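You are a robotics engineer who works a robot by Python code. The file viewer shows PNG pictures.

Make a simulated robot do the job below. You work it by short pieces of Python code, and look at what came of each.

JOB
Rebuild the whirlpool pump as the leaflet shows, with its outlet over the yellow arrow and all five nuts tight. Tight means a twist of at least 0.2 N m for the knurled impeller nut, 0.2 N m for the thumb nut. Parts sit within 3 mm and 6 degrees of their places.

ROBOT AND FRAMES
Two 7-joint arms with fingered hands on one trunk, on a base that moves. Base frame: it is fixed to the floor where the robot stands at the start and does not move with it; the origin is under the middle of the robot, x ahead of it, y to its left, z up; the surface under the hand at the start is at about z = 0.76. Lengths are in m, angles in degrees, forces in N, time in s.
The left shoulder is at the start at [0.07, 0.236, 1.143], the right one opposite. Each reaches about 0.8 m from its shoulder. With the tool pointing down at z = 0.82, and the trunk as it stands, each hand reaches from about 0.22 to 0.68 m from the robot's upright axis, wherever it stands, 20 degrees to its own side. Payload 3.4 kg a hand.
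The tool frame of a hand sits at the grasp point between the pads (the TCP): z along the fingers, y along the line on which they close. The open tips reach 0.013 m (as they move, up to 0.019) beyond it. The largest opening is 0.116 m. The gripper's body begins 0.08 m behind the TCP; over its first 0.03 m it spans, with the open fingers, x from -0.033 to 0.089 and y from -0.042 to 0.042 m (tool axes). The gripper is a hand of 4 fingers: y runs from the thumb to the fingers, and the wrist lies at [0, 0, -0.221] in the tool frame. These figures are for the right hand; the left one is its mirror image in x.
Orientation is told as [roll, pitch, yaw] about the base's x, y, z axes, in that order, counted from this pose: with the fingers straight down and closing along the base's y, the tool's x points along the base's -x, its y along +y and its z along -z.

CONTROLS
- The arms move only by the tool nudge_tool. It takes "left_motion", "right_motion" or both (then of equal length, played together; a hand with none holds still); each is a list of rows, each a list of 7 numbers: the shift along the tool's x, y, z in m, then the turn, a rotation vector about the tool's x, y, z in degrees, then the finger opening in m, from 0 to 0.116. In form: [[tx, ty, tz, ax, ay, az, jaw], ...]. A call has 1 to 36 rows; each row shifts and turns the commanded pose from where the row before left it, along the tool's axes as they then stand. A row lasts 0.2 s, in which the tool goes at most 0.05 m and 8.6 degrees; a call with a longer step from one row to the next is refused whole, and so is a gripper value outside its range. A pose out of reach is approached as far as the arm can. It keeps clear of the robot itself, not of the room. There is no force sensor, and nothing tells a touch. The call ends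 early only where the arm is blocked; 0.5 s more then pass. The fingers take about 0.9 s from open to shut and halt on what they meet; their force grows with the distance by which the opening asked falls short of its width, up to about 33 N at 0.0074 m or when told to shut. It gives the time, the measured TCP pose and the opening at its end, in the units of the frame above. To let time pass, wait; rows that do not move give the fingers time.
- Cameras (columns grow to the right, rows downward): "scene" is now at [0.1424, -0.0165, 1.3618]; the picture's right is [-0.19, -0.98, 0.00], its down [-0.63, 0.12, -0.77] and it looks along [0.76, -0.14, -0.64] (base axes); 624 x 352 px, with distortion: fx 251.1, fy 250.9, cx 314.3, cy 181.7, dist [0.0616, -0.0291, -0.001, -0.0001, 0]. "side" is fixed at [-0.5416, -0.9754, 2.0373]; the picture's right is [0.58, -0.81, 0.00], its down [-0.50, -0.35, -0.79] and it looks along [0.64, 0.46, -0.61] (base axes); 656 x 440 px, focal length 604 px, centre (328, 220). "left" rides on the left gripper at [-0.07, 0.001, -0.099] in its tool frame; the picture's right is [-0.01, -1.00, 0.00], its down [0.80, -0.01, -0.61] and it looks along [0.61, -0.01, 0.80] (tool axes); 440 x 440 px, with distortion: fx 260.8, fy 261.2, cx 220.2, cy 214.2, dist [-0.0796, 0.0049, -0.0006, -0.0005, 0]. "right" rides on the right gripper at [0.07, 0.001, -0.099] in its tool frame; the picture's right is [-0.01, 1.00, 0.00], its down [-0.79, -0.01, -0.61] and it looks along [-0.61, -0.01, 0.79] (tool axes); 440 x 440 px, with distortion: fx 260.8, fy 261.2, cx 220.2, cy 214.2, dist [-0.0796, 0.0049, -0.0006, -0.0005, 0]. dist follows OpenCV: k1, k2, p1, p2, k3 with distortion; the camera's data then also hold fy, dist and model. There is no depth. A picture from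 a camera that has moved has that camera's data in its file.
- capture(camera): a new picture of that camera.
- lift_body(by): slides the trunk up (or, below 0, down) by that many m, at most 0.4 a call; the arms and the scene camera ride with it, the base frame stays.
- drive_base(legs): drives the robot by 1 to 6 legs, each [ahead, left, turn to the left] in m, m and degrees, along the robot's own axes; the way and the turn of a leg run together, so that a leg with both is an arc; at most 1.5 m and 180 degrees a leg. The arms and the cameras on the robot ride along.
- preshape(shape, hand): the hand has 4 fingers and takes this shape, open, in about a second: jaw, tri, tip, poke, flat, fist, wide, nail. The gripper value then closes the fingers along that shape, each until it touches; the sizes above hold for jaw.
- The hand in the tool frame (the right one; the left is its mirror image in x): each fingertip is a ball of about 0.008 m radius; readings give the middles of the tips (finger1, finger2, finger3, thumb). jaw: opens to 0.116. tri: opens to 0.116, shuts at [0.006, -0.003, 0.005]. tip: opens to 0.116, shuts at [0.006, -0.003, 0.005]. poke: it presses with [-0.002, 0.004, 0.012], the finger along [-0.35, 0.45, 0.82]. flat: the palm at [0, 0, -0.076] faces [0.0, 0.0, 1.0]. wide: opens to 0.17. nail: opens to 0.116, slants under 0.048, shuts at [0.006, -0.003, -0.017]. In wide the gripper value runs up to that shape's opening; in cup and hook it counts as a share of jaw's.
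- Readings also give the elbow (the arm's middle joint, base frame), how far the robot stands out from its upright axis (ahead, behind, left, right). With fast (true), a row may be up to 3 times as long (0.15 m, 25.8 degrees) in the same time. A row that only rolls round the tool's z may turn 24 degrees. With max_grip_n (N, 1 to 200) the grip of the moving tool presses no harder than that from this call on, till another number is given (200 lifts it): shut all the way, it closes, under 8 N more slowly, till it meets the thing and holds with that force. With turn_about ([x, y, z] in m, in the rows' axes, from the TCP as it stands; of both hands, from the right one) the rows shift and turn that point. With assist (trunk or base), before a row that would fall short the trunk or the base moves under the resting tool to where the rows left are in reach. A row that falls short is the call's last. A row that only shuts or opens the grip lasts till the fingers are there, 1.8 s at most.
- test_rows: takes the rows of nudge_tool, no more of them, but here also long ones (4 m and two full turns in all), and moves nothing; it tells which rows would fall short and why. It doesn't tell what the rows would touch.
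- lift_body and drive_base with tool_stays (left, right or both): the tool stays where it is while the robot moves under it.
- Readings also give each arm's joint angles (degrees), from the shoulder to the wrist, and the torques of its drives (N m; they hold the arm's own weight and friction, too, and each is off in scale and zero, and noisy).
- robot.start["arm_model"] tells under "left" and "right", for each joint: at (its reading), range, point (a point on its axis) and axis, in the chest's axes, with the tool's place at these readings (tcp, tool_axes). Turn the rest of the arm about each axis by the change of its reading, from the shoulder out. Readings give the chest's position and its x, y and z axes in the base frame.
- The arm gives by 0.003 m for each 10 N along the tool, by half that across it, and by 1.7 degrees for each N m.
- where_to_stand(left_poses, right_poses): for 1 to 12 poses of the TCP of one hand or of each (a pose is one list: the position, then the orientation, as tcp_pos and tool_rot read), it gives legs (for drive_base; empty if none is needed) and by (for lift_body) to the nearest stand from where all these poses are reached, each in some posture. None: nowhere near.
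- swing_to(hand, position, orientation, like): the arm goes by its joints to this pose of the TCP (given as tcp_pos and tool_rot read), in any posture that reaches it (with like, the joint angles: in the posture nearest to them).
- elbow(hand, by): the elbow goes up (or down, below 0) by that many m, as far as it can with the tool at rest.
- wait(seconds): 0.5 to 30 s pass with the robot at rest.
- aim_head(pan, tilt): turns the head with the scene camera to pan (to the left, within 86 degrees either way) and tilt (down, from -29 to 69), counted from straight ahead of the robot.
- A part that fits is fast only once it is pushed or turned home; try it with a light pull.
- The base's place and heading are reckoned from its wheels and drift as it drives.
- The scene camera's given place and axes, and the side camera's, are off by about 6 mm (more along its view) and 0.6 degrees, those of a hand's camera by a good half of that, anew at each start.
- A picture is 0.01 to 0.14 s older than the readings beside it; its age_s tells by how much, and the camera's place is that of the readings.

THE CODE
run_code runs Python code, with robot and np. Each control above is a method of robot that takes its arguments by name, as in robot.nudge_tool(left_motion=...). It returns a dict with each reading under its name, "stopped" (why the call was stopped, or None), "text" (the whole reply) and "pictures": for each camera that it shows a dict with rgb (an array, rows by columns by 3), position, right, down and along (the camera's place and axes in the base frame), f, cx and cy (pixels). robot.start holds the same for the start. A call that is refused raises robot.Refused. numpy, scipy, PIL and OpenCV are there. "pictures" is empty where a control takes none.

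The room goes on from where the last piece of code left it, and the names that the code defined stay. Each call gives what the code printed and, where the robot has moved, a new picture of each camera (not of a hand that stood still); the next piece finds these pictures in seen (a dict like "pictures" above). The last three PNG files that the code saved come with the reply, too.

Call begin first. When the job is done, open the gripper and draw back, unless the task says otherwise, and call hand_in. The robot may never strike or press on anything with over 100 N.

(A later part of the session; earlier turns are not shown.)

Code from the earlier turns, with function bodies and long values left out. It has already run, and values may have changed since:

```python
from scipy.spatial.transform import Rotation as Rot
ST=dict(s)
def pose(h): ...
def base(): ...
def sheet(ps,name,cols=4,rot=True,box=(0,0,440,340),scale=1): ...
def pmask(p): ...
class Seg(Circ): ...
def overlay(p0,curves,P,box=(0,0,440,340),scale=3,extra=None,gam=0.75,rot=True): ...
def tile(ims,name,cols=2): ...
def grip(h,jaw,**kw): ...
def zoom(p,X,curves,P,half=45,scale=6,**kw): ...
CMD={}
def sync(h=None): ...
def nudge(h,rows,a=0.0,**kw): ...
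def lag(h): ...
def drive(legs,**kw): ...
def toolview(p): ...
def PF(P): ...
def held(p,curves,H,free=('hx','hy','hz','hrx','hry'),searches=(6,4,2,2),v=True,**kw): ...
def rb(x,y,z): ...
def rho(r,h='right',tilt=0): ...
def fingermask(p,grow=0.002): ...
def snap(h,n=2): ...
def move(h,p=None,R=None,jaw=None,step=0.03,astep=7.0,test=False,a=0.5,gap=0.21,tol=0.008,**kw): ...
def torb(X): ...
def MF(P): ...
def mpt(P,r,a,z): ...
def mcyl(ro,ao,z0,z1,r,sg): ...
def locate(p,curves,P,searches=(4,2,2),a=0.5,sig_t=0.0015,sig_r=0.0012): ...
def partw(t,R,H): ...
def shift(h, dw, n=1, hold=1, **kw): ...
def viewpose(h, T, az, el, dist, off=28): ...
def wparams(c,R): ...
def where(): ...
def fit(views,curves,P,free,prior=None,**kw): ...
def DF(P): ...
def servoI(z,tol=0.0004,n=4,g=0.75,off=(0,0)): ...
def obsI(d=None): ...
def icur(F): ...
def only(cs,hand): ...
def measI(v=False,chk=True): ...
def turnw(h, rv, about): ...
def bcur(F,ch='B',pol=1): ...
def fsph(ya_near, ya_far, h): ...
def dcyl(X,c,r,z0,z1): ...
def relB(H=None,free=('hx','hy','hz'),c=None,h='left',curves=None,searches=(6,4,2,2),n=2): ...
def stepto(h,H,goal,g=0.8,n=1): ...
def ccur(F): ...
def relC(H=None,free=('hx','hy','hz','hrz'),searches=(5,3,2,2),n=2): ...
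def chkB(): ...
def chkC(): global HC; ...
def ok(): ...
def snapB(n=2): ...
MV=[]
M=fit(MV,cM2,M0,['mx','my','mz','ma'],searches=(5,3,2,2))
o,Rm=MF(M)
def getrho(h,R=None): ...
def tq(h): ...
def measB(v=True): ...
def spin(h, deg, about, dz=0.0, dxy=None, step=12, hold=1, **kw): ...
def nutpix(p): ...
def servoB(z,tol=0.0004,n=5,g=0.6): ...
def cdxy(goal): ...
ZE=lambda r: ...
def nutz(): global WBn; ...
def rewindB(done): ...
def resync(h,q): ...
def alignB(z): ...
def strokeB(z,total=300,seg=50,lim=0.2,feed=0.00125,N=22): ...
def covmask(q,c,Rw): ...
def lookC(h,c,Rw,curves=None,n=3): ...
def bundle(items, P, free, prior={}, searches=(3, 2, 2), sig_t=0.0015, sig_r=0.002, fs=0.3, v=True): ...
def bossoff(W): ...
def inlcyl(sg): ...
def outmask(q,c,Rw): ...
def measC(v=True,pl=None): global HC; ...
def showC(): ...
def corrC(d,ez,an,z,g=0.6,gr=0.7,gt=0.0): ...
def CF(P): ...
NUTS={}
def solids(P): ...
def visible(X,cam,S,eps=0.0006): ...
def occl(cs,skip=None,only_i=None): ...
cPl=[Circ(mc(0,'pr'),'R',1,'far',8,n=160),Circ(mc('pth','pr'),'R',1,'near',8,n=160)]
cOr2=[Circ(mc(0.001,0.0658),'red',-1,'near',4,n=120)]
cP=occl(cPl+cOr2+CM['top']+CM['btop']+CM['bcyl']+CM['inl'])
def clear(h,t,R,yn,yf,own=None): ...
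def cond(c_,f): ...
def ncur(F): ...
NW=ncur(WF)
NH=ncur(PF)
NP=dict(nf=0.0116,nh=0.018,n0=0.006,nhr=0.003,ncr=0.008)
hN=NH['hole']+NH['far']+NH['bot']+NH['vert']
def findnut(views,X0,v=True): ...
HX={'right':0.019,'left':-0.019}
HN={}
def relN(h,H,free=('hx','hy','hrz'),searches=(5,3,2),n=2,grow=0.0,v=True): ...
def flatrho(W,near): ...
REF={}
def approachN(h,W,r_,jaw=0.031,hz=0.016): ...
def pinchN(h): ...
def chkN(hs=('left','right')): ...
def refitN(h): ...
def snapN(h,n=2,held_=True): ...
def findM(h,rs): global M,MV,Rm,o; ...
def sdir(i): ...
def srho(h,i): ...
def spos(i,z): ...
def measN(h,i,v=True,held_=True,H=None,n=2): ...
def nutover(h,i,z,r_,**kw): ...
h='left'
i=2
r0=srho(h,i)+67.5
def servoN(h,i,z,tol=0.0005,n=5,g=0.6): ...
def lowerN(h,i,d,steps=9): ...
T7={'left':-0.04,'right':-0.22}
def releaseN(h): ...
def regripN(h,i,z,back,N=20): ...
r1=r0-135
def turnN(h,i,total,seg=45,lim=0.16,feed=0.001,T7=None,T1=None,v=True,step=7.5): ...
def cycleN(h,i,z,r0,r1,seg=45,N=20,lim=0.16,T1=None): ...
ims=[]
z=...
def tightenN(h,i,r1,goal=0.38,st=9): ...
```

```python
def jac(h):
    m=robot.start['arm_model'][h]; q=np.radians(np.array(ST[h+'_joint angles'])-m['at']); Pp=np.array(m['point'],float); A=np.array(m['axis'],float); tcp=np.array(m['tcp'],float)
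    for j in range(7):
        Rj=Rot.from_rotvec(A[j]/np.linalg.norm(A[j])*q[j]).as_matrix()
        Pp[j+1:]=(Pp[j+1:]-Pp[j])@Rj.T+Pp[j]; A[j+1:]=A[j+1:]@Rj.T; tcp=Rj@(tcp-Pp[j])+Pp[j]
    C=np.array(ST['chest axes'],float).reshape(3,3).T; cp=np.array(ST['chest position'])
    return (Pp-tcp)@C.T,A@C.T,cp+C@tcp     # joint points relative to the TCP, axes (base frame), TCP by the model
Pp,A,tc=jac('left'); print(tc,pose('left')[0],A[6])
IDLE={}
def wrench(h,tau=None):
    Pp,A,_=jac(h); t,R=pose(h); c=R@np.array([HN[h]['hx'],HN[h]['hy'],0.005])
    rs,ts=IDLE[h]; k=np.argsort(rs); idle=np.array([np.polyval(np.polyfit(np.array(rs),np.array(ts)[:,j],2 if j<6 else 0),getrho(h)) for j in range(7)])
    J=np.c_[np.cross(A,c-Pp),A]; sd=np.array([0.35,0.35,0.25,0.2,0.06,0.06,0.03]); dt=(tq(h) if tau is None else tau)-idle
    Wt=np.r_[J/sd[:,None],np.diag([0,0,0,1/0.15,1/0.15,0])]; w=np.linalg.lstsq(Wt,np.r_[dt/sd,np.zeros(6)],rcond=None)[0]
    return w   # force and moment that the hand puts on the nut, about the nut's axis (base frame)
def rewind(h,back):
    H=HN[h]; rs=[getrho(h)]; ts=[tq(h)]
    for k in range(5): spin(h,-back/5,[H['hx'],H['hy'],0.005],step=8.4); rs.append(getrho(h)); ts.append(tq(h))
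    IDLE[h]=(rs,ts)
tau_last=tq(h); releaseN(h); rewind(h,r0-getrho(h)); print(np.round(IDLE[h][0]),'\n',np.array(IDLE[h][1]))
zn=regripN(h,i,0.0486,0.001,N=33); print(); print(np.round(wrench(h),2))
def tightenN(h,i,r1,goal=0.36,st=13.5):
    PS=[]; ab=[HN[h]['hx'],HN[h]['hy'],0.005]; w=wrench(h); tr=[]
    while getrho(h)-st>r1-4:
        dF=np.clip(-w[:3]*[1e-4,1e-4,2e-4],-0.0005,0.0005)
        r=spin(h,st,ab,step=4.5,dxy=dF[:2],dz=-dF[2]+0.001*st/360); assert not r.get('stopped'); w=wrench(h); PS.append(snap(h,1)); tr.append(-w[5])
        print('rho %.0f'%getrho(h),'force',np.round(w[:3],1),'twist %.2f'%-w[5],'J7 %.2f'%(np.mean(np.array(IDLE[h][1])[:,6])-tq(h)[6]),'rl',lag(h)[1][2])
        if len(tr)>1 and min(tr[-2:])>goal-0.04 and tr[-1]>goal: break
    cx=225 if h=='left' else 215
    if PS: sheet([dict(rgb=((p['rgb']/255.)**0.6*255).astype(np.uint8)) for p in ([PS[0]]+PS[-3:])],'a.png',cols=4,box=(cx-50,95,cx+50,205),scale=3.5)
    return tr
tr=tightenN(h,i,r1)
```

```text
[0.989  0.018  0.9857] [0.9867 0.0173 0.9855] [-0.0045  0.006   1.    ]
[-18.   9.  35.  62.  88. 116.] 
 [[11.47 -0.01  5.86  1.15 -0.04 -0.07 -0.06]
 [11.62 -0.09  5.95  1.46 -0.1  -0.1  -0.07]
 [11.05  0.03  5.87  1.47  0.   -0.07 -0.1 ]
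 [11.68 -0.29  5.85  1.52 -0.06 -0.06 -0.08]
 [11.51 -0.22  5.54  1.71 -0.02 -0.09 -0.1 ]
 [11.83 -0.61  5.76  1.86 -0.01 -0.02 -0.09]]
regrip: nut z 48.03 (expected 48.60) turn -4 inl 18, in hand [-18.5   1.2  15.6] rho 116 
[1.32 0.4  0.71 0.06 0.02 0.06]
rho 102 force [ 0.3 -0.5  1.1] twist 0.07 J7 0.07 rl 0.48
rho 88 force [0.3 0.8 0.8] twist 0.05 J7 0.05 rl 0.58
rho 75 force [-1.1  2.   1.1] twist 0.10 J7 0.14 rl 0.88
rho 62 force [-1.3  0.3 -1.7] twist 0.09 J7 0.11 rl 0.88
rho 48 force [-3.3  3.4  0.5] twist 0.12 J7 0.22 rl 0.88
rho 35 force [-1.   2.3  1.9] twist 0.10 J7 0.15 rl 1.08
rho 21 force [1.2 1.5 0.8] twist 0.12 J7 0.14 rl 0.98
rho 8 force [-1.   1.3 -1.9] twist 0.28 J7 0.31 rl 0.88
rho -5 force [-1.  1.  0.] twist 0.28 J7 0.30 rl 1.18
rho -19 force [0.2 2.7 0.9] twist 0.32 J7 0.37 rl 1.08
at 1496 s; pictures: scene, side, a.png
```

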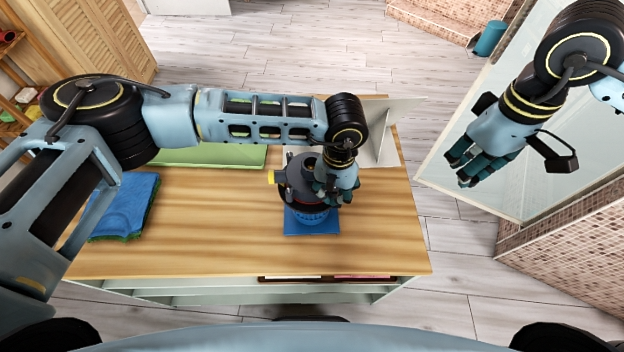

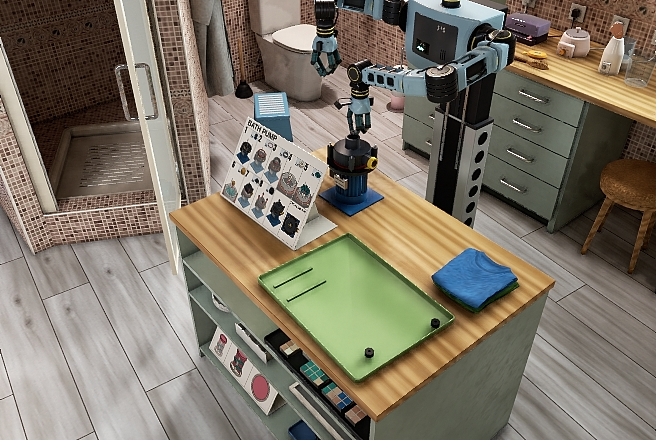

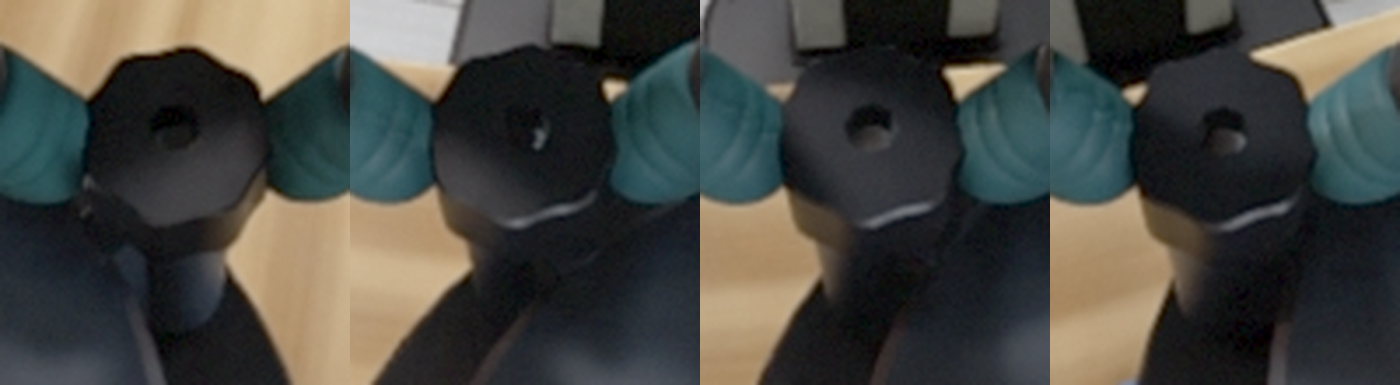

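```python
def leaveN(h,i,z=0.048):
    releaseN(h); NUTS[i]=z; sync(h); shift(h,[0,0,0.075],n=6); sync(h)
    move(h,CMD[h][0]*[1,1,0]+[0,0,1.11],gap=0.18); grip(h,0.116,max_grip_n=20)
    move(h,rb(0.37,0.25 if h=='left' else -0.25,1.12),rho(150 if h=='left' else 30,h),gap=0.18)
leaveN('left',2)
chkN(['right'])
drive([[0,0.16,0]]); where(); chkN(['right']); print(torb(o))
move('right',rb(0.39,-0.33,1.10),rho(40),step=0.015,astep=4); refitN('right')
findM('right',(60,115))
```

```text
right [-1.2 -1. ] width 34.0 72 | 
at u,v,head 1.381 0.09 179.7 t 1509.8
right [-1.8 -1. ] width 33.4 62 | Traceback (most recent call last):
  File "code165", line 8, in <module>
    drive([[0,0.16,0]]); where(); chkN(['right']); print(torb(o))
                                  ~~~~^^^^^^^^^^^
  File "code156", line 6, in chkN
    assert 0.032<w<0.040 and np.abs(dd).max()<1.5,'nut moved'
           ^^^^^^^^^^^^^^^^^^^^^^^^^^^^^^^^^^^^^^
AssertionError: nut moved
at 1510 s; pictures: scene, right, left, side
```

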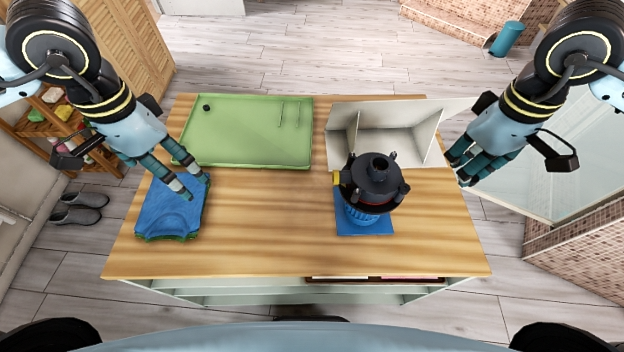

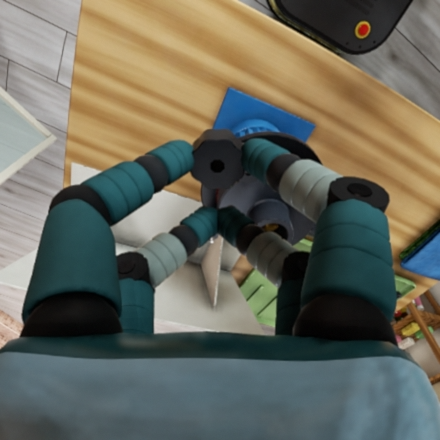

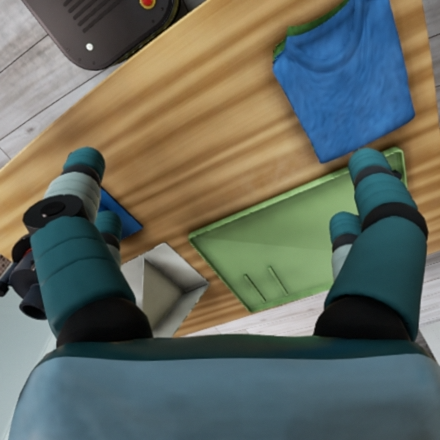

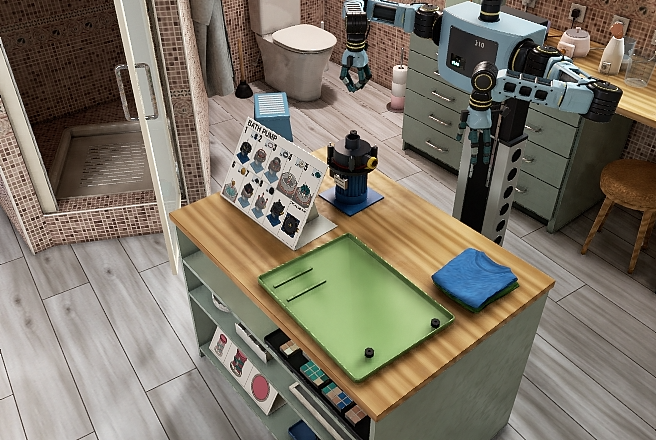

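```python
p=snap('right',4); print(np.round(np.array(p['tips'])*1e3,1))
g=lambda p:dict(rgb=((p['rgb']/255.)**0.6*255).astype(np.uint8))
sheet([g(REF['right']),g(p)],'a.png',cols=2,box=(165,105,265,205),scale=7)
```

```text
[[ 18.6  18.    4.2]
 [-18.9   6.3   3.9]
 [-18.5  -4.9   2.9]
 [ 17.8 -15.4   3.8]]
at 1510 s; pictures: a.png
```

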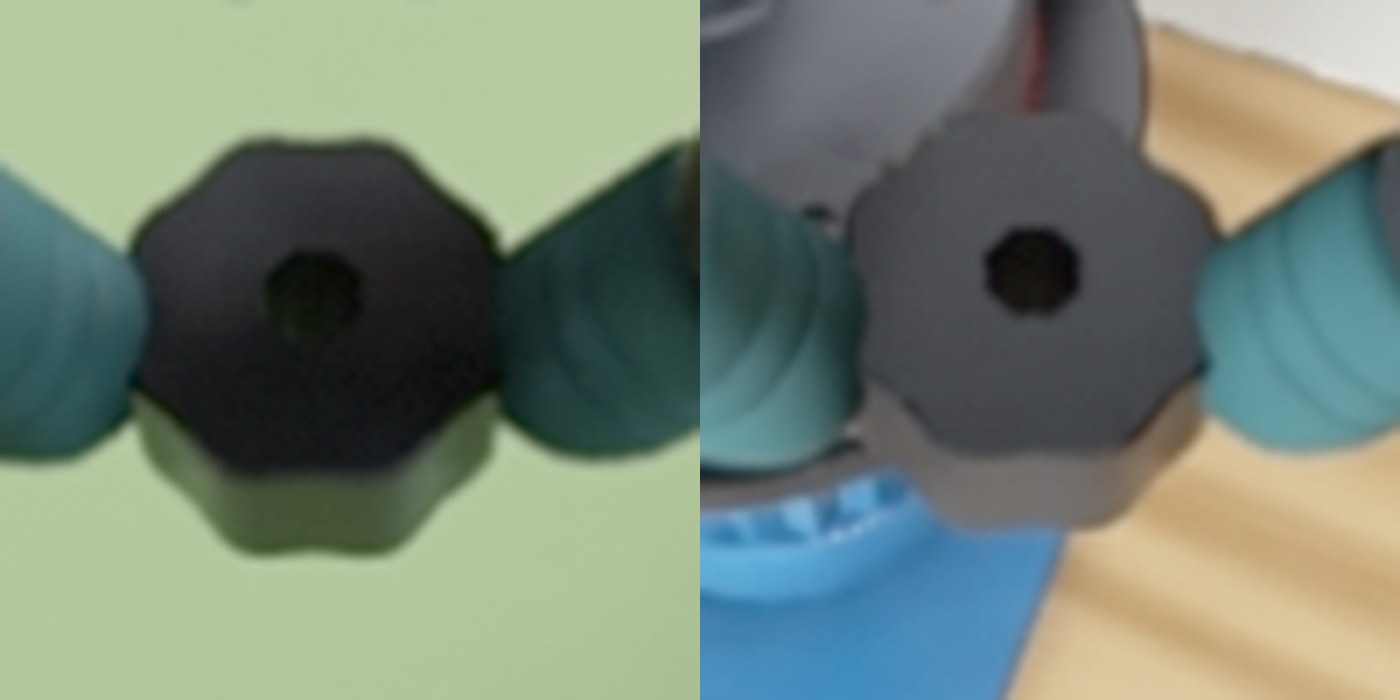

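```python
h='right'; i=0
HN[h]=held(dict(p,mask=fingermask(p,grow=-0.001)),NH['hole']+NH['bot']+NH['far'],dict(HN[h],hx=HN[h]['hx']-0.0016,hy=HN[h]['hy']-0.001),('hx','hy','hrz'),searches=(3,2))
findM('right',(60,112))
r0=srho(h,i)+67.5; r1=r0-135; print(r0)
nutover(h,i,0.13,r0,step=0.015,astep=5); Hprev=dict(HN[h]); refitN(h)
R=rho(r1); print(move(h,spos(i,0.05)-R@PF(HN[h])[0],R,test=True))
nutover(h,i,0.070,r0,step=0.012); d=measN(h,i)
tile([overlay(measN.q,cP,M,box=(0,0,440,300),scale=2.2,gam=0.6),overlay(toolview(REF[h]),hN+NH['near'],HN[h],box=(165,105,265,205),scale=6,gam=0.6)],'b.png',2)
```

```text
held mm [15.91  1.44 16.34] deg [  0.    0.  -44.4] res 0.3 58
n 324 med 0.587 per view [0.51, 0.69]
{'mx': 0.9082, 'my': -0.0225, 'mz': 0.9223, 'ma': 2.9829}
[ 0.4713 -0.1556  0.9223] 2.409183713653931
114.90918371365393
held mm [16.37  1.24 16.48] deg [  0.     0.   -46.55] res 0.16 60
every row is in reach gap 0.371
rho  115 nut [ 1.96  1.27 66.84] cmd [-0. -0. 70.] res 0.21 tq [15.5  -0.11 -0.01 -0.16] rl -0.21
at 1519 s; pictures: scene, right, side, a.png, b.png
```

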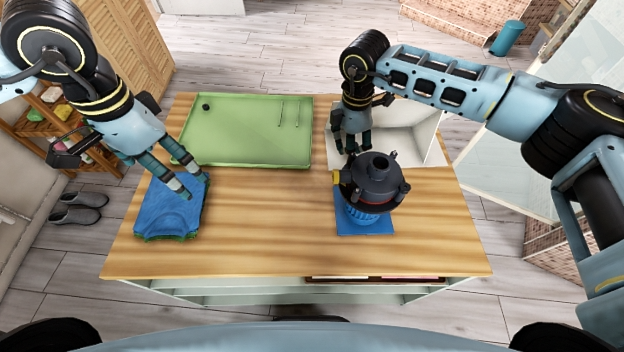

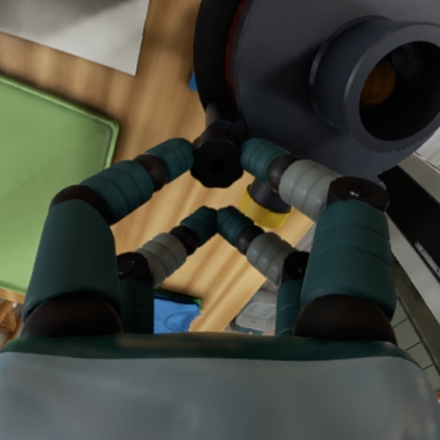

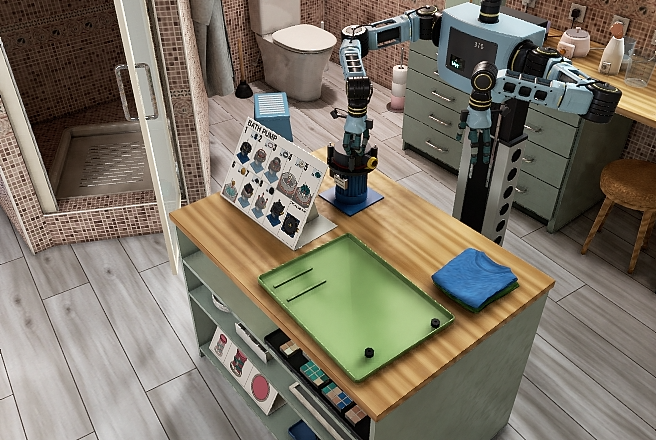

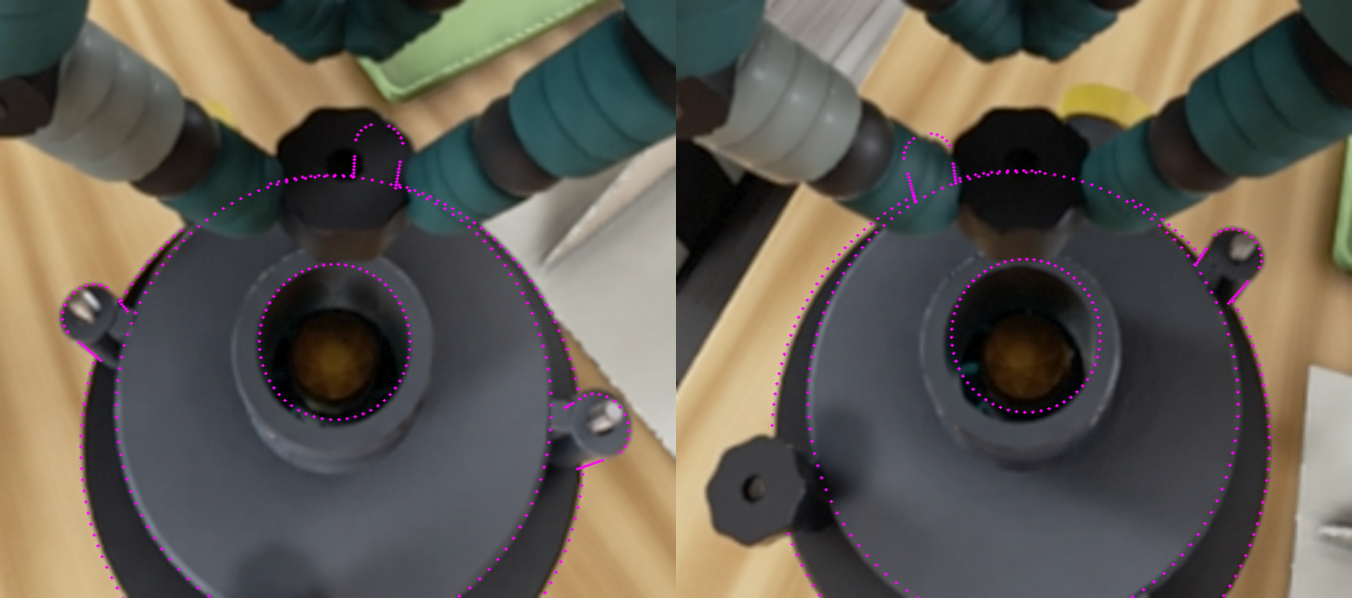

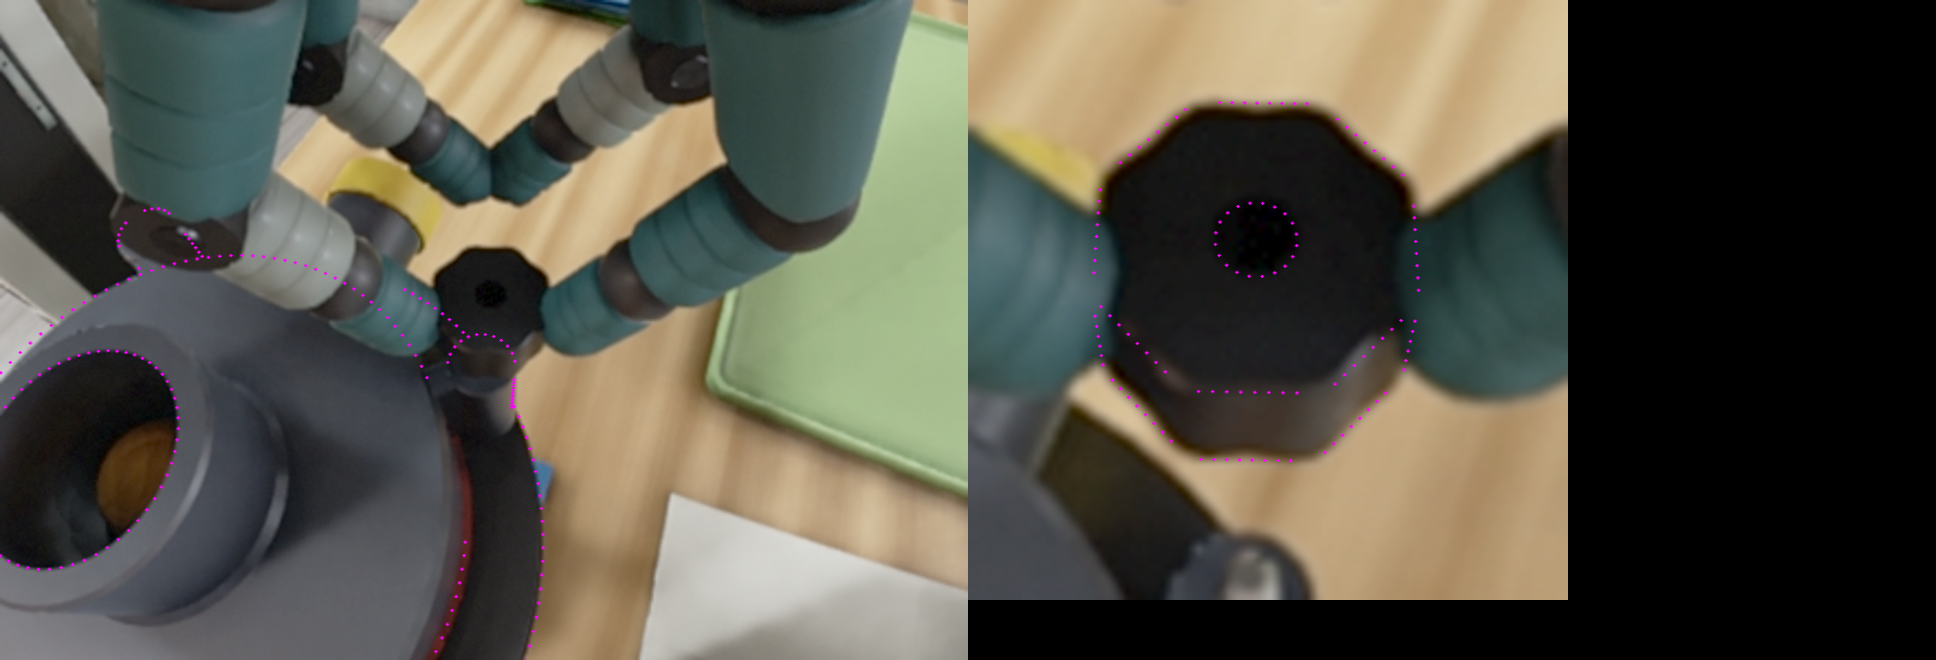

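```python
def CF(P):
    c,R=MF(P); return c+R@[P['cvx'],P['cvy'],P['cvz']],R@Rot.from_rotvec([P.get('cvrx',0),P.get('cvry',0),0]).as_matrix()@Rot.from_euler('z',P['cvr']).as_matrix()
CM=ccur(CF)
for c_ in CM['top']+CM['btop']+CM['bcyl']+CM['bbot']: c_.thr=9
cP=occl(cPl+cOr2+CM['top']+CM['btop']+CM['bcyl']+CM['inl'])
M.setdefault('cvrx',0.0); M.setdefault('cvry',0.0)
Vs=MV+[measN.p]; items=[(v,[(cP,v['mask'])]) for v in Vs]
FR=['mx','my','mz','ma','cvx','cvy','cvz','cvrx','cvry']
Q=bundle(items,dict(M,mz=0.9214),FR,prior={'mz':(0.9214,0.0005),'ma':(M['ma'],0.01),'cvx':(0,0.0007),'cvy':(0,0.0007),'cvz':(0.0058,0.0005),'cvrx':(0,0.01),'cvry':(0,0.01)},searches=(6,4,3,2,2),sig_t=0.001,sig_r=0.002)
print({k:round(float(Q[k]),4) for k in FR}); print(np.round(bundle.x[len(FR):].reshape(-1,6)*1e3,1))
tile([overlay(q,cP,Q,box=(90,0,350,230),scale=2.6) for q in bundle.q[:2]],'a.png',2)
tile([overlay(bundle.q[2],cP,Q,box=(140,0,440,260),scale=4,gam=0.6)],'b.png',1)
```

```text
n 426 med 0.10 sd [1.02 1.04 0.6  1.91 0.11 0.12 0.16 2.16 2.28]
{'mx': 0.9085, 'my': -0.0224, 'mz': 0.9213, 'ma': 2.9896, 'cvx': 0.0007, 'cvy': 0.0002, 'cvz': 0.0091, 'cvrx': 0.0271, 'cvry': -0.0196}
[[-0.4  0.7 -0.6  0.5 -8.2 -0. ]
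 [-0.1 -0.9  0.8 -0.1 -5.9 -0.1]
 [ 1.4  0.   0.7 -4.9  0.  -0.1]]
at 1519 s; pictures: a.png, b.png
```

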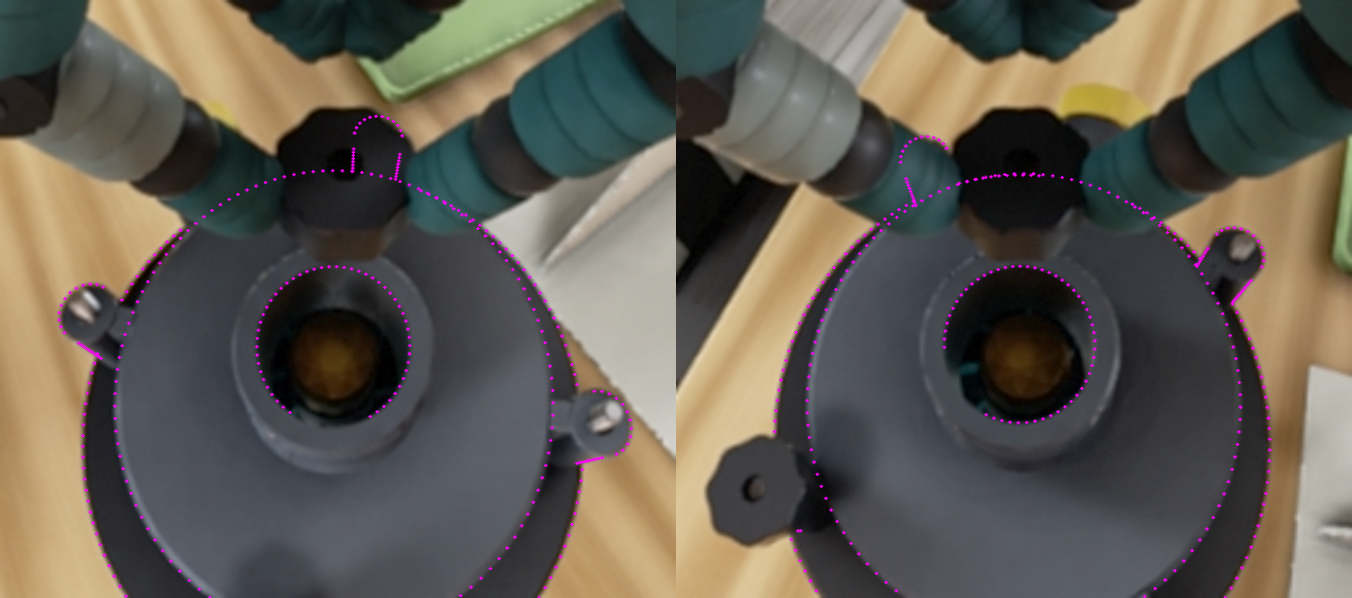

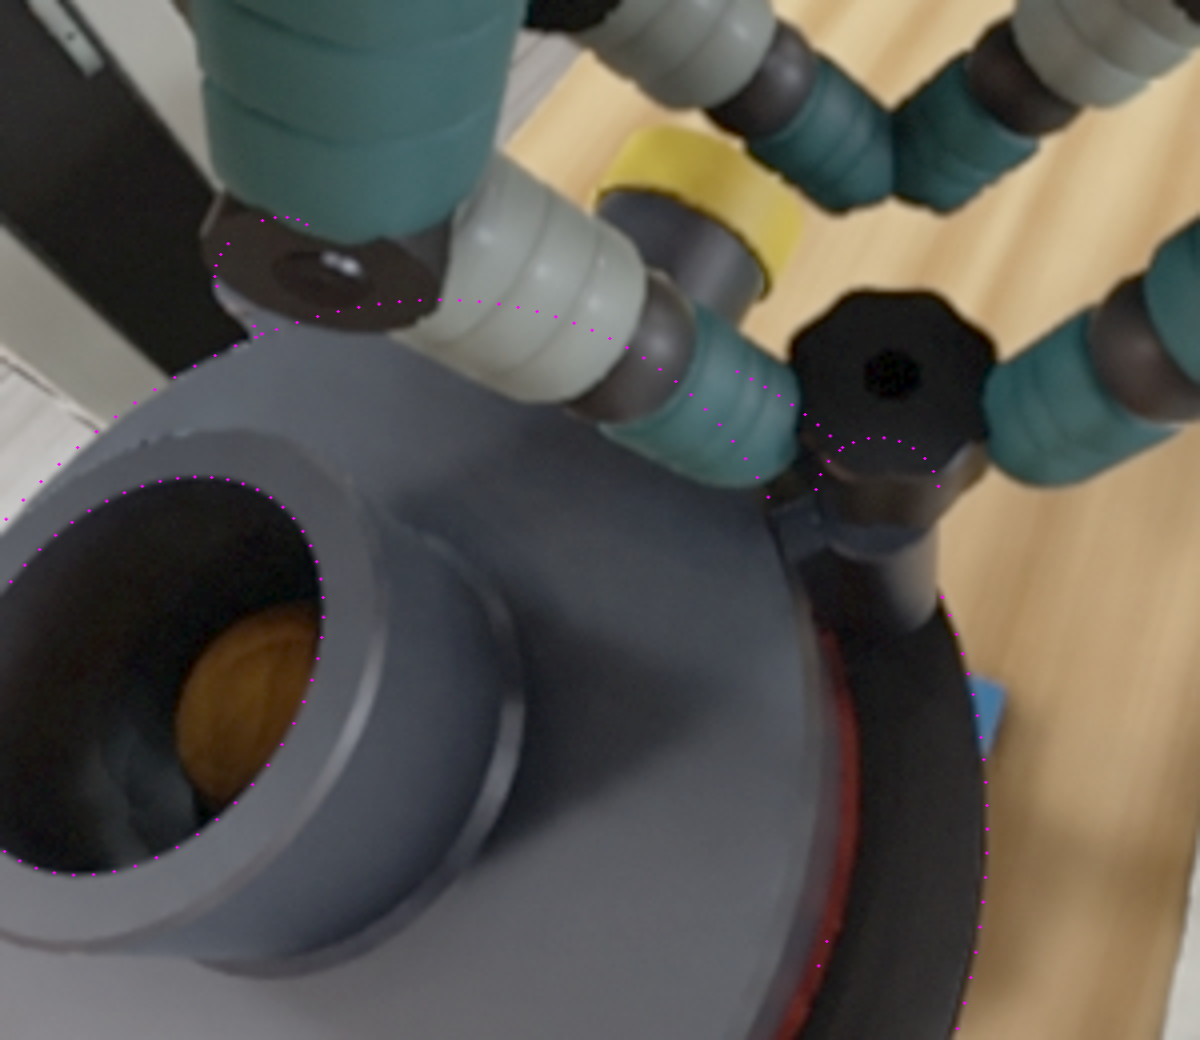

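```python
M=Q; o,Rm=MF(M); hd=base()[1]
p,R=viewpose('left',mpt(M,0,0,0.03),hd-45,12,0.33); print(torb(p),move('left',p,R,test=True))
move('left',p,R,gap=0.16); pl=snap('left',3)
cSide=occl(CM['bot']+CM['bbot'])
items=[(v,[(cP,v['mask'])]) for v in Vs]+[(pl,[(cP[:-1]+cSide,pmask(pl))])]
Q=bundle(items,M,FR,prior={'mz':(0.9214,0.0005),'ma':(M['ma'],0.01),'cvx':(0,0.0007),'cvy':(0,0.0007),'cvz':(0.008,0.002),'cvrx':(0.02,0.02),'cvry':(-0.02,0.02)},searches=(4,3,2,2),sig_t=0.001,sig_r=0.003)
print({k:round(float(Q[k]),4) for k in FR})
tile([zoom(bundle.q[3],mpt(M,0,0,0.04),[],Q,half=85,scale=4.5,gam=0.6),zoom(bundle.q[3],mpt(M,0,0,0.04),cP+cSide,Q,half=85,scale=4.5,gam=0.6)],'a.png',2)
```

```text
[ 0.3357 -0.0168  1.0072] left hand would fall short: row 5, 6, 7, 8, 9, 10 (row 5: joint 4 at its end (1 is at the shoulder); short by 0.029 m and 5.0 degrees; another posture of the arm reaches the last pose; with assist the robot looks for a place from which the rows are in reach) gap 0.189
move err left [-0.0522 -0.1508  0.0676] 31.2
Traceback (most recent call last):
  File "code169", line 4, in <module>
    move('left',p,R,gap=0.16); pl=snap('left',3)
    ~~~~^^^^^^^^^^^^^^^^^^^^^
  File "code46", line 23, in move
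    assert np.linalg.norm(e)<tol and not r.get('stopped'),'move fell short'
           ^^^^^^^^^^^^^^^^^^^^^^^^^^^^^^^^^^^^^^^^^^^^^^
AssertionError: move fell short
at 1521 s; pictures: scene, left, side
```

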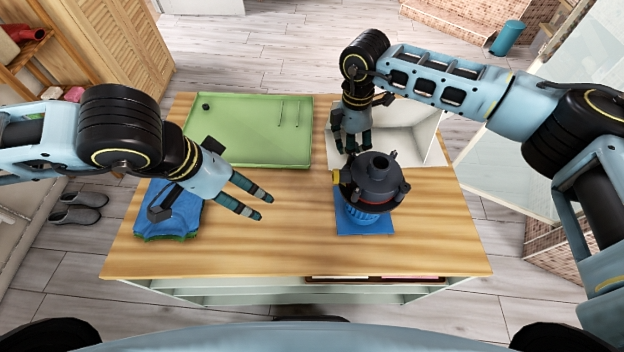

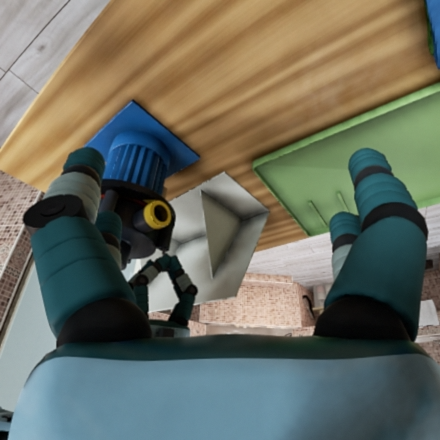

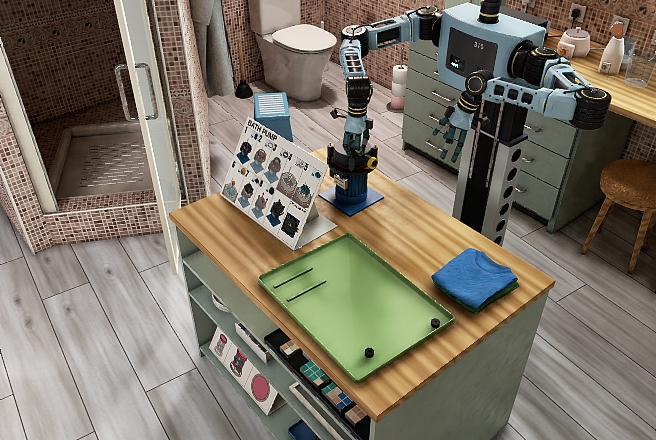

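```python
sync('left')
def tryview(h,T,opts,gap=0.16):
    for az,el,dist in opts:
        p,R=viewpose(h,T,base()[1]+az,el,dist); s=move(h,p,R,test=True); print(az,el,dist,torb(p),s[:40],s[-10:])
        if s.startswith('every row') and float(s.split()[-1])>=gap: move(h,p,R,gap=gap); return True
    return False
assert tryview('left',mpt(M,0,0,0.03),[(-62,14,0.34),(-70,14,0.35),(-78,16,0.36)])
pl=snap('left',3)
cSide=occl(CM['bot']+CM['bbot'])
items=[(v,[(cP,v['mask'])]) for v in Vs]+[(pl,[(cP[:-1]+cSide,pmask(pl))])]
Q=bundle(items,M,FR,prior={'mz':(0.9214,0.0005),'ma':(M['ma'],0.01),'cvx':(0,0.0007),'cvy':(0,0.0007),'cvz':(0.008,0.002),'cvrx':(0.02,0.02),'cvry':(-0.02,0.02)},searches=(4,3,2,2),sig_t=0.001,sig_r=0.003)
print({k:round(float(Q[k]),4) for k in FR})
tile([zoom(bundle.q[3],mpt(M,0,0,0.04),[],Q,half=85,scale=4.5,gam=0.6),zoom(bundle.q[3],mpt(M,0,0,0.04),cP+cSide,Q,half=85,scale=4.5,gam=0.6)],'a.png',2)
```

```text
-62 14 0.34 [0.3787 0.0234 1.0164] every row is in reach gap 0.171  gap 0.171
n 565 med 0.12 sd [0.82 0.81 0.65 2.57 0.09 0.15 0.15 2.94 2.23]
{'mx': 0.9074, 'my': -0.0218, 'mz': 0.9212, 'ma': 2.9906, 'cvx': 0.0004, 'cvy': 0.0002, 'cvz': 0.0089, 'cvrx': 0.0237, 'cvry': -0.0262}
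at 1523 s; pictures: scene, left, side, a.png
```

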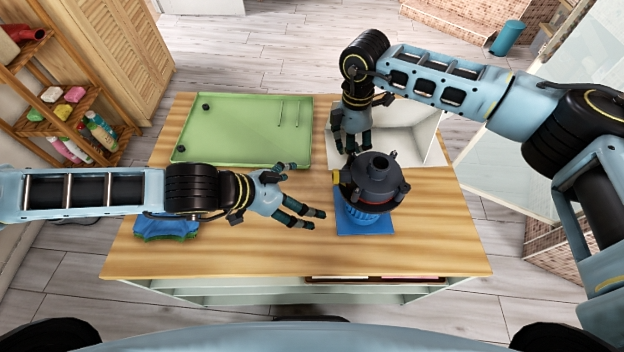

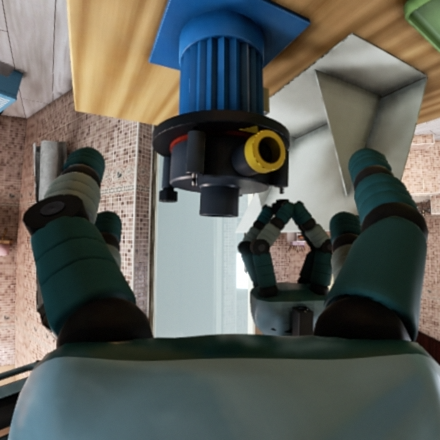

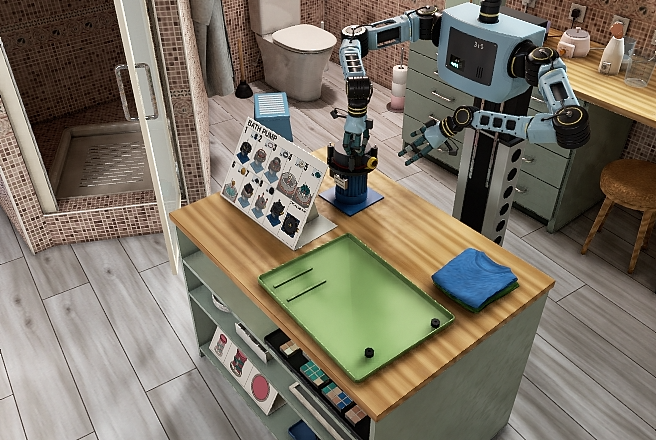

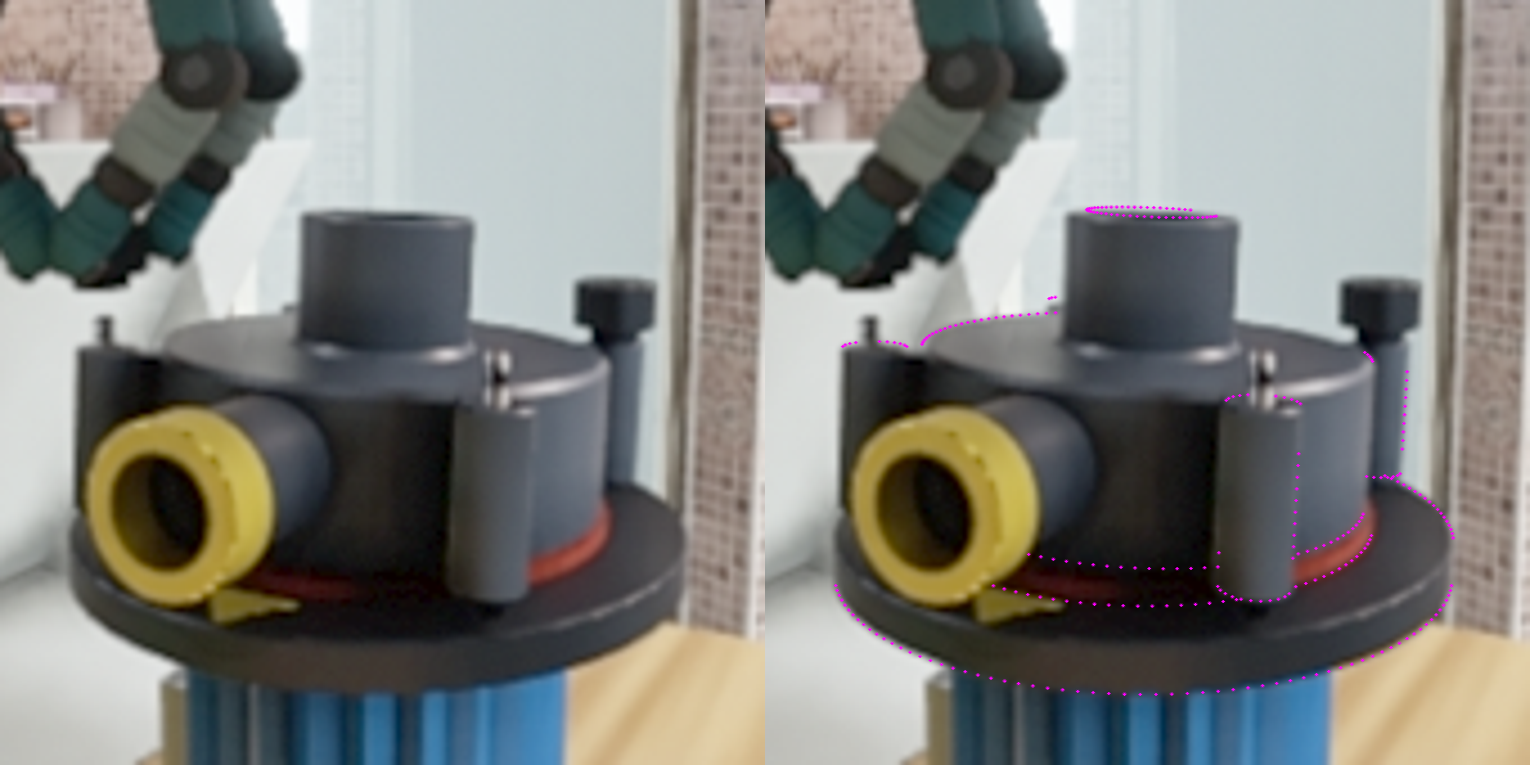

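```python
M=Q; o,Rm=MF(M)
d=servoN(h,i,0.0640,n=4)
pl=snap('left',3); locate(dict(pl,mask=pmask(pl)),cP[:-1]+cSide,M,a=0); ql=locate.q
W=dict(M,**NP,**wparams(*partw(*measN.t,HN[h])))
cS0=[Seg(mcyl('sR',45,0.054,0.061,0.0025,s),'rgb',0,thr=4,n=5,mar=0) for s in(1,-1)]
tile([zoom(ql,spos(0,0.062),[],W,half=28,scale=12,gam=0.6),zoom(ql,spos(0,0.062),NW['col']+NW['bot']+cS0,W,half=28,scale=12,gam=0.6)],'a.png',2)
```

```text
rho  115 nut [ 0.9  -0.79 71.23] cmd [-0.4  0.1 71.2] res 0.11 tq [15.7   0.19  0.14 -0.31] rl -0.21
rho  115 nut [-0.88  1.47 64.1 ] cmd [-0.9  0.6 64.7] res 0.14 tq [14.95 -0.32 -0.13 -0.21] rl -0.21
rho  115 nut [ 0.27 -0.12 63.89] cmd [-0.4 -0.3 64.6] res 0.14 tq [15.61 -0.04  0.12 -0.23] rl -0.21
at 1525 s; pictures: scene, right, side, a.png
```

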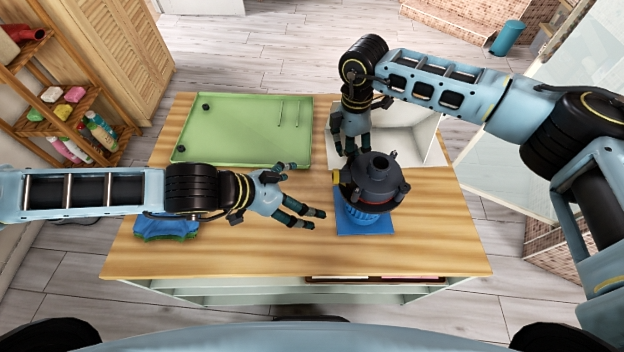

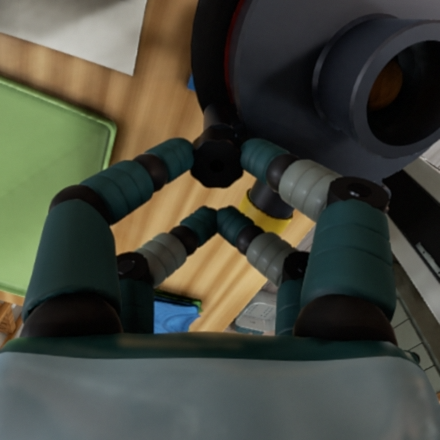

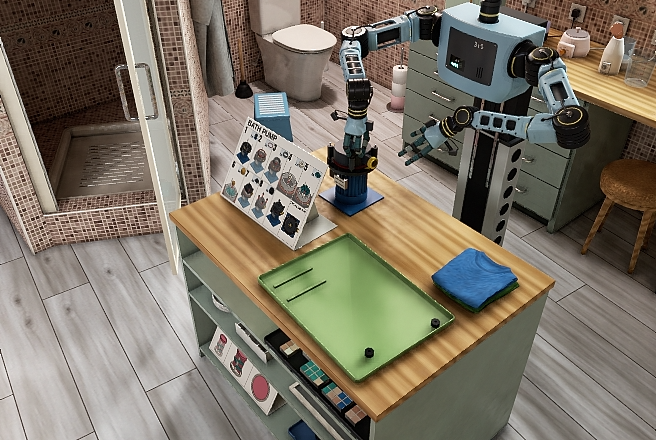

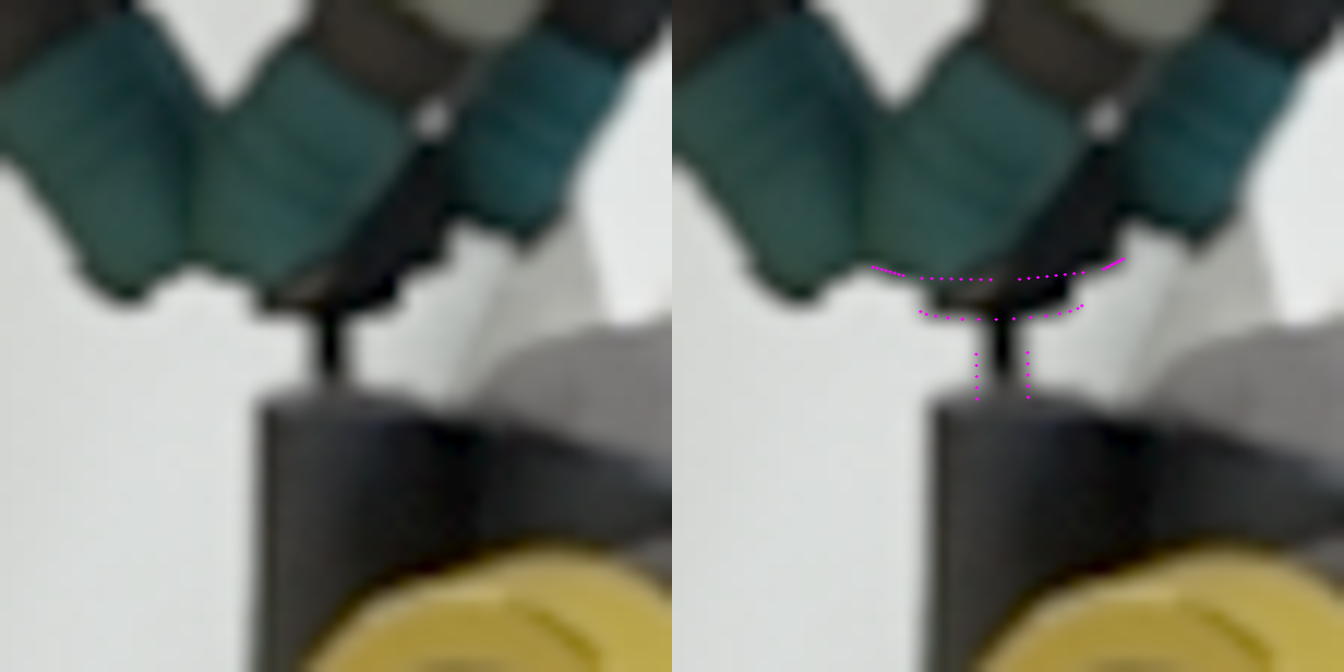

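```python
d=lowerN(h,i,d,steps=10)
pl=snap('left',3); tile([zoom(dict(ql,rgb=pl['rgb']),spos(0,0.058),[],W,half=28,scale=10,gam=0.6)],'b.png',1)
```

```text
rho  115 nut [ 0.58 -0.74 63.31] cmd [-0.5 -0.2 63.3] res 0.13 tq [14.68 -0.25  0.02 -0.22] rl -0.21
rho  115 nut [-0.2  -0.34 60.82] cmd [-0.8  0.1 62. ] res 0.15 tq [14.98 -1.33 -0.04 -0.21] rl -0.21
rho  115 nut [-0.37  0.01 60.3 ] cmd [-0.7  0.2 60.7] res 0.16 tq [14.88 -0.59  0.02 -0.23] rl -0.21
rho  115 nut [-0.28 -0.48 59.34] cmd [-0.5  0.2 59.4] res 0.13 tq [14.65 -1.21 -0.02 -0.21] rl -0.21
rho  115 nut [-0.01 -0.53 57.38] cmd [-0.4  0.4 58.1] res 0.14 tq [15.39 -1.48  0.02 -0.23] rl -0.21
rho  115 nut [ 0.5  -0.42 56.25] cmd [-0.4  0.6 56.8] res 0.12 tq [15.24 -1.73  0.06 -0.18] rl -0.21
rho  115 nut [ 0.72 -0.95 55.95] cmd [-0.6  0.8 55.5] res 0.16 tq [13.77 -1.01  0.02 -0.21] rl -0.21
at 1531 s; pictures: scene, right, side, a.png, b.png
```

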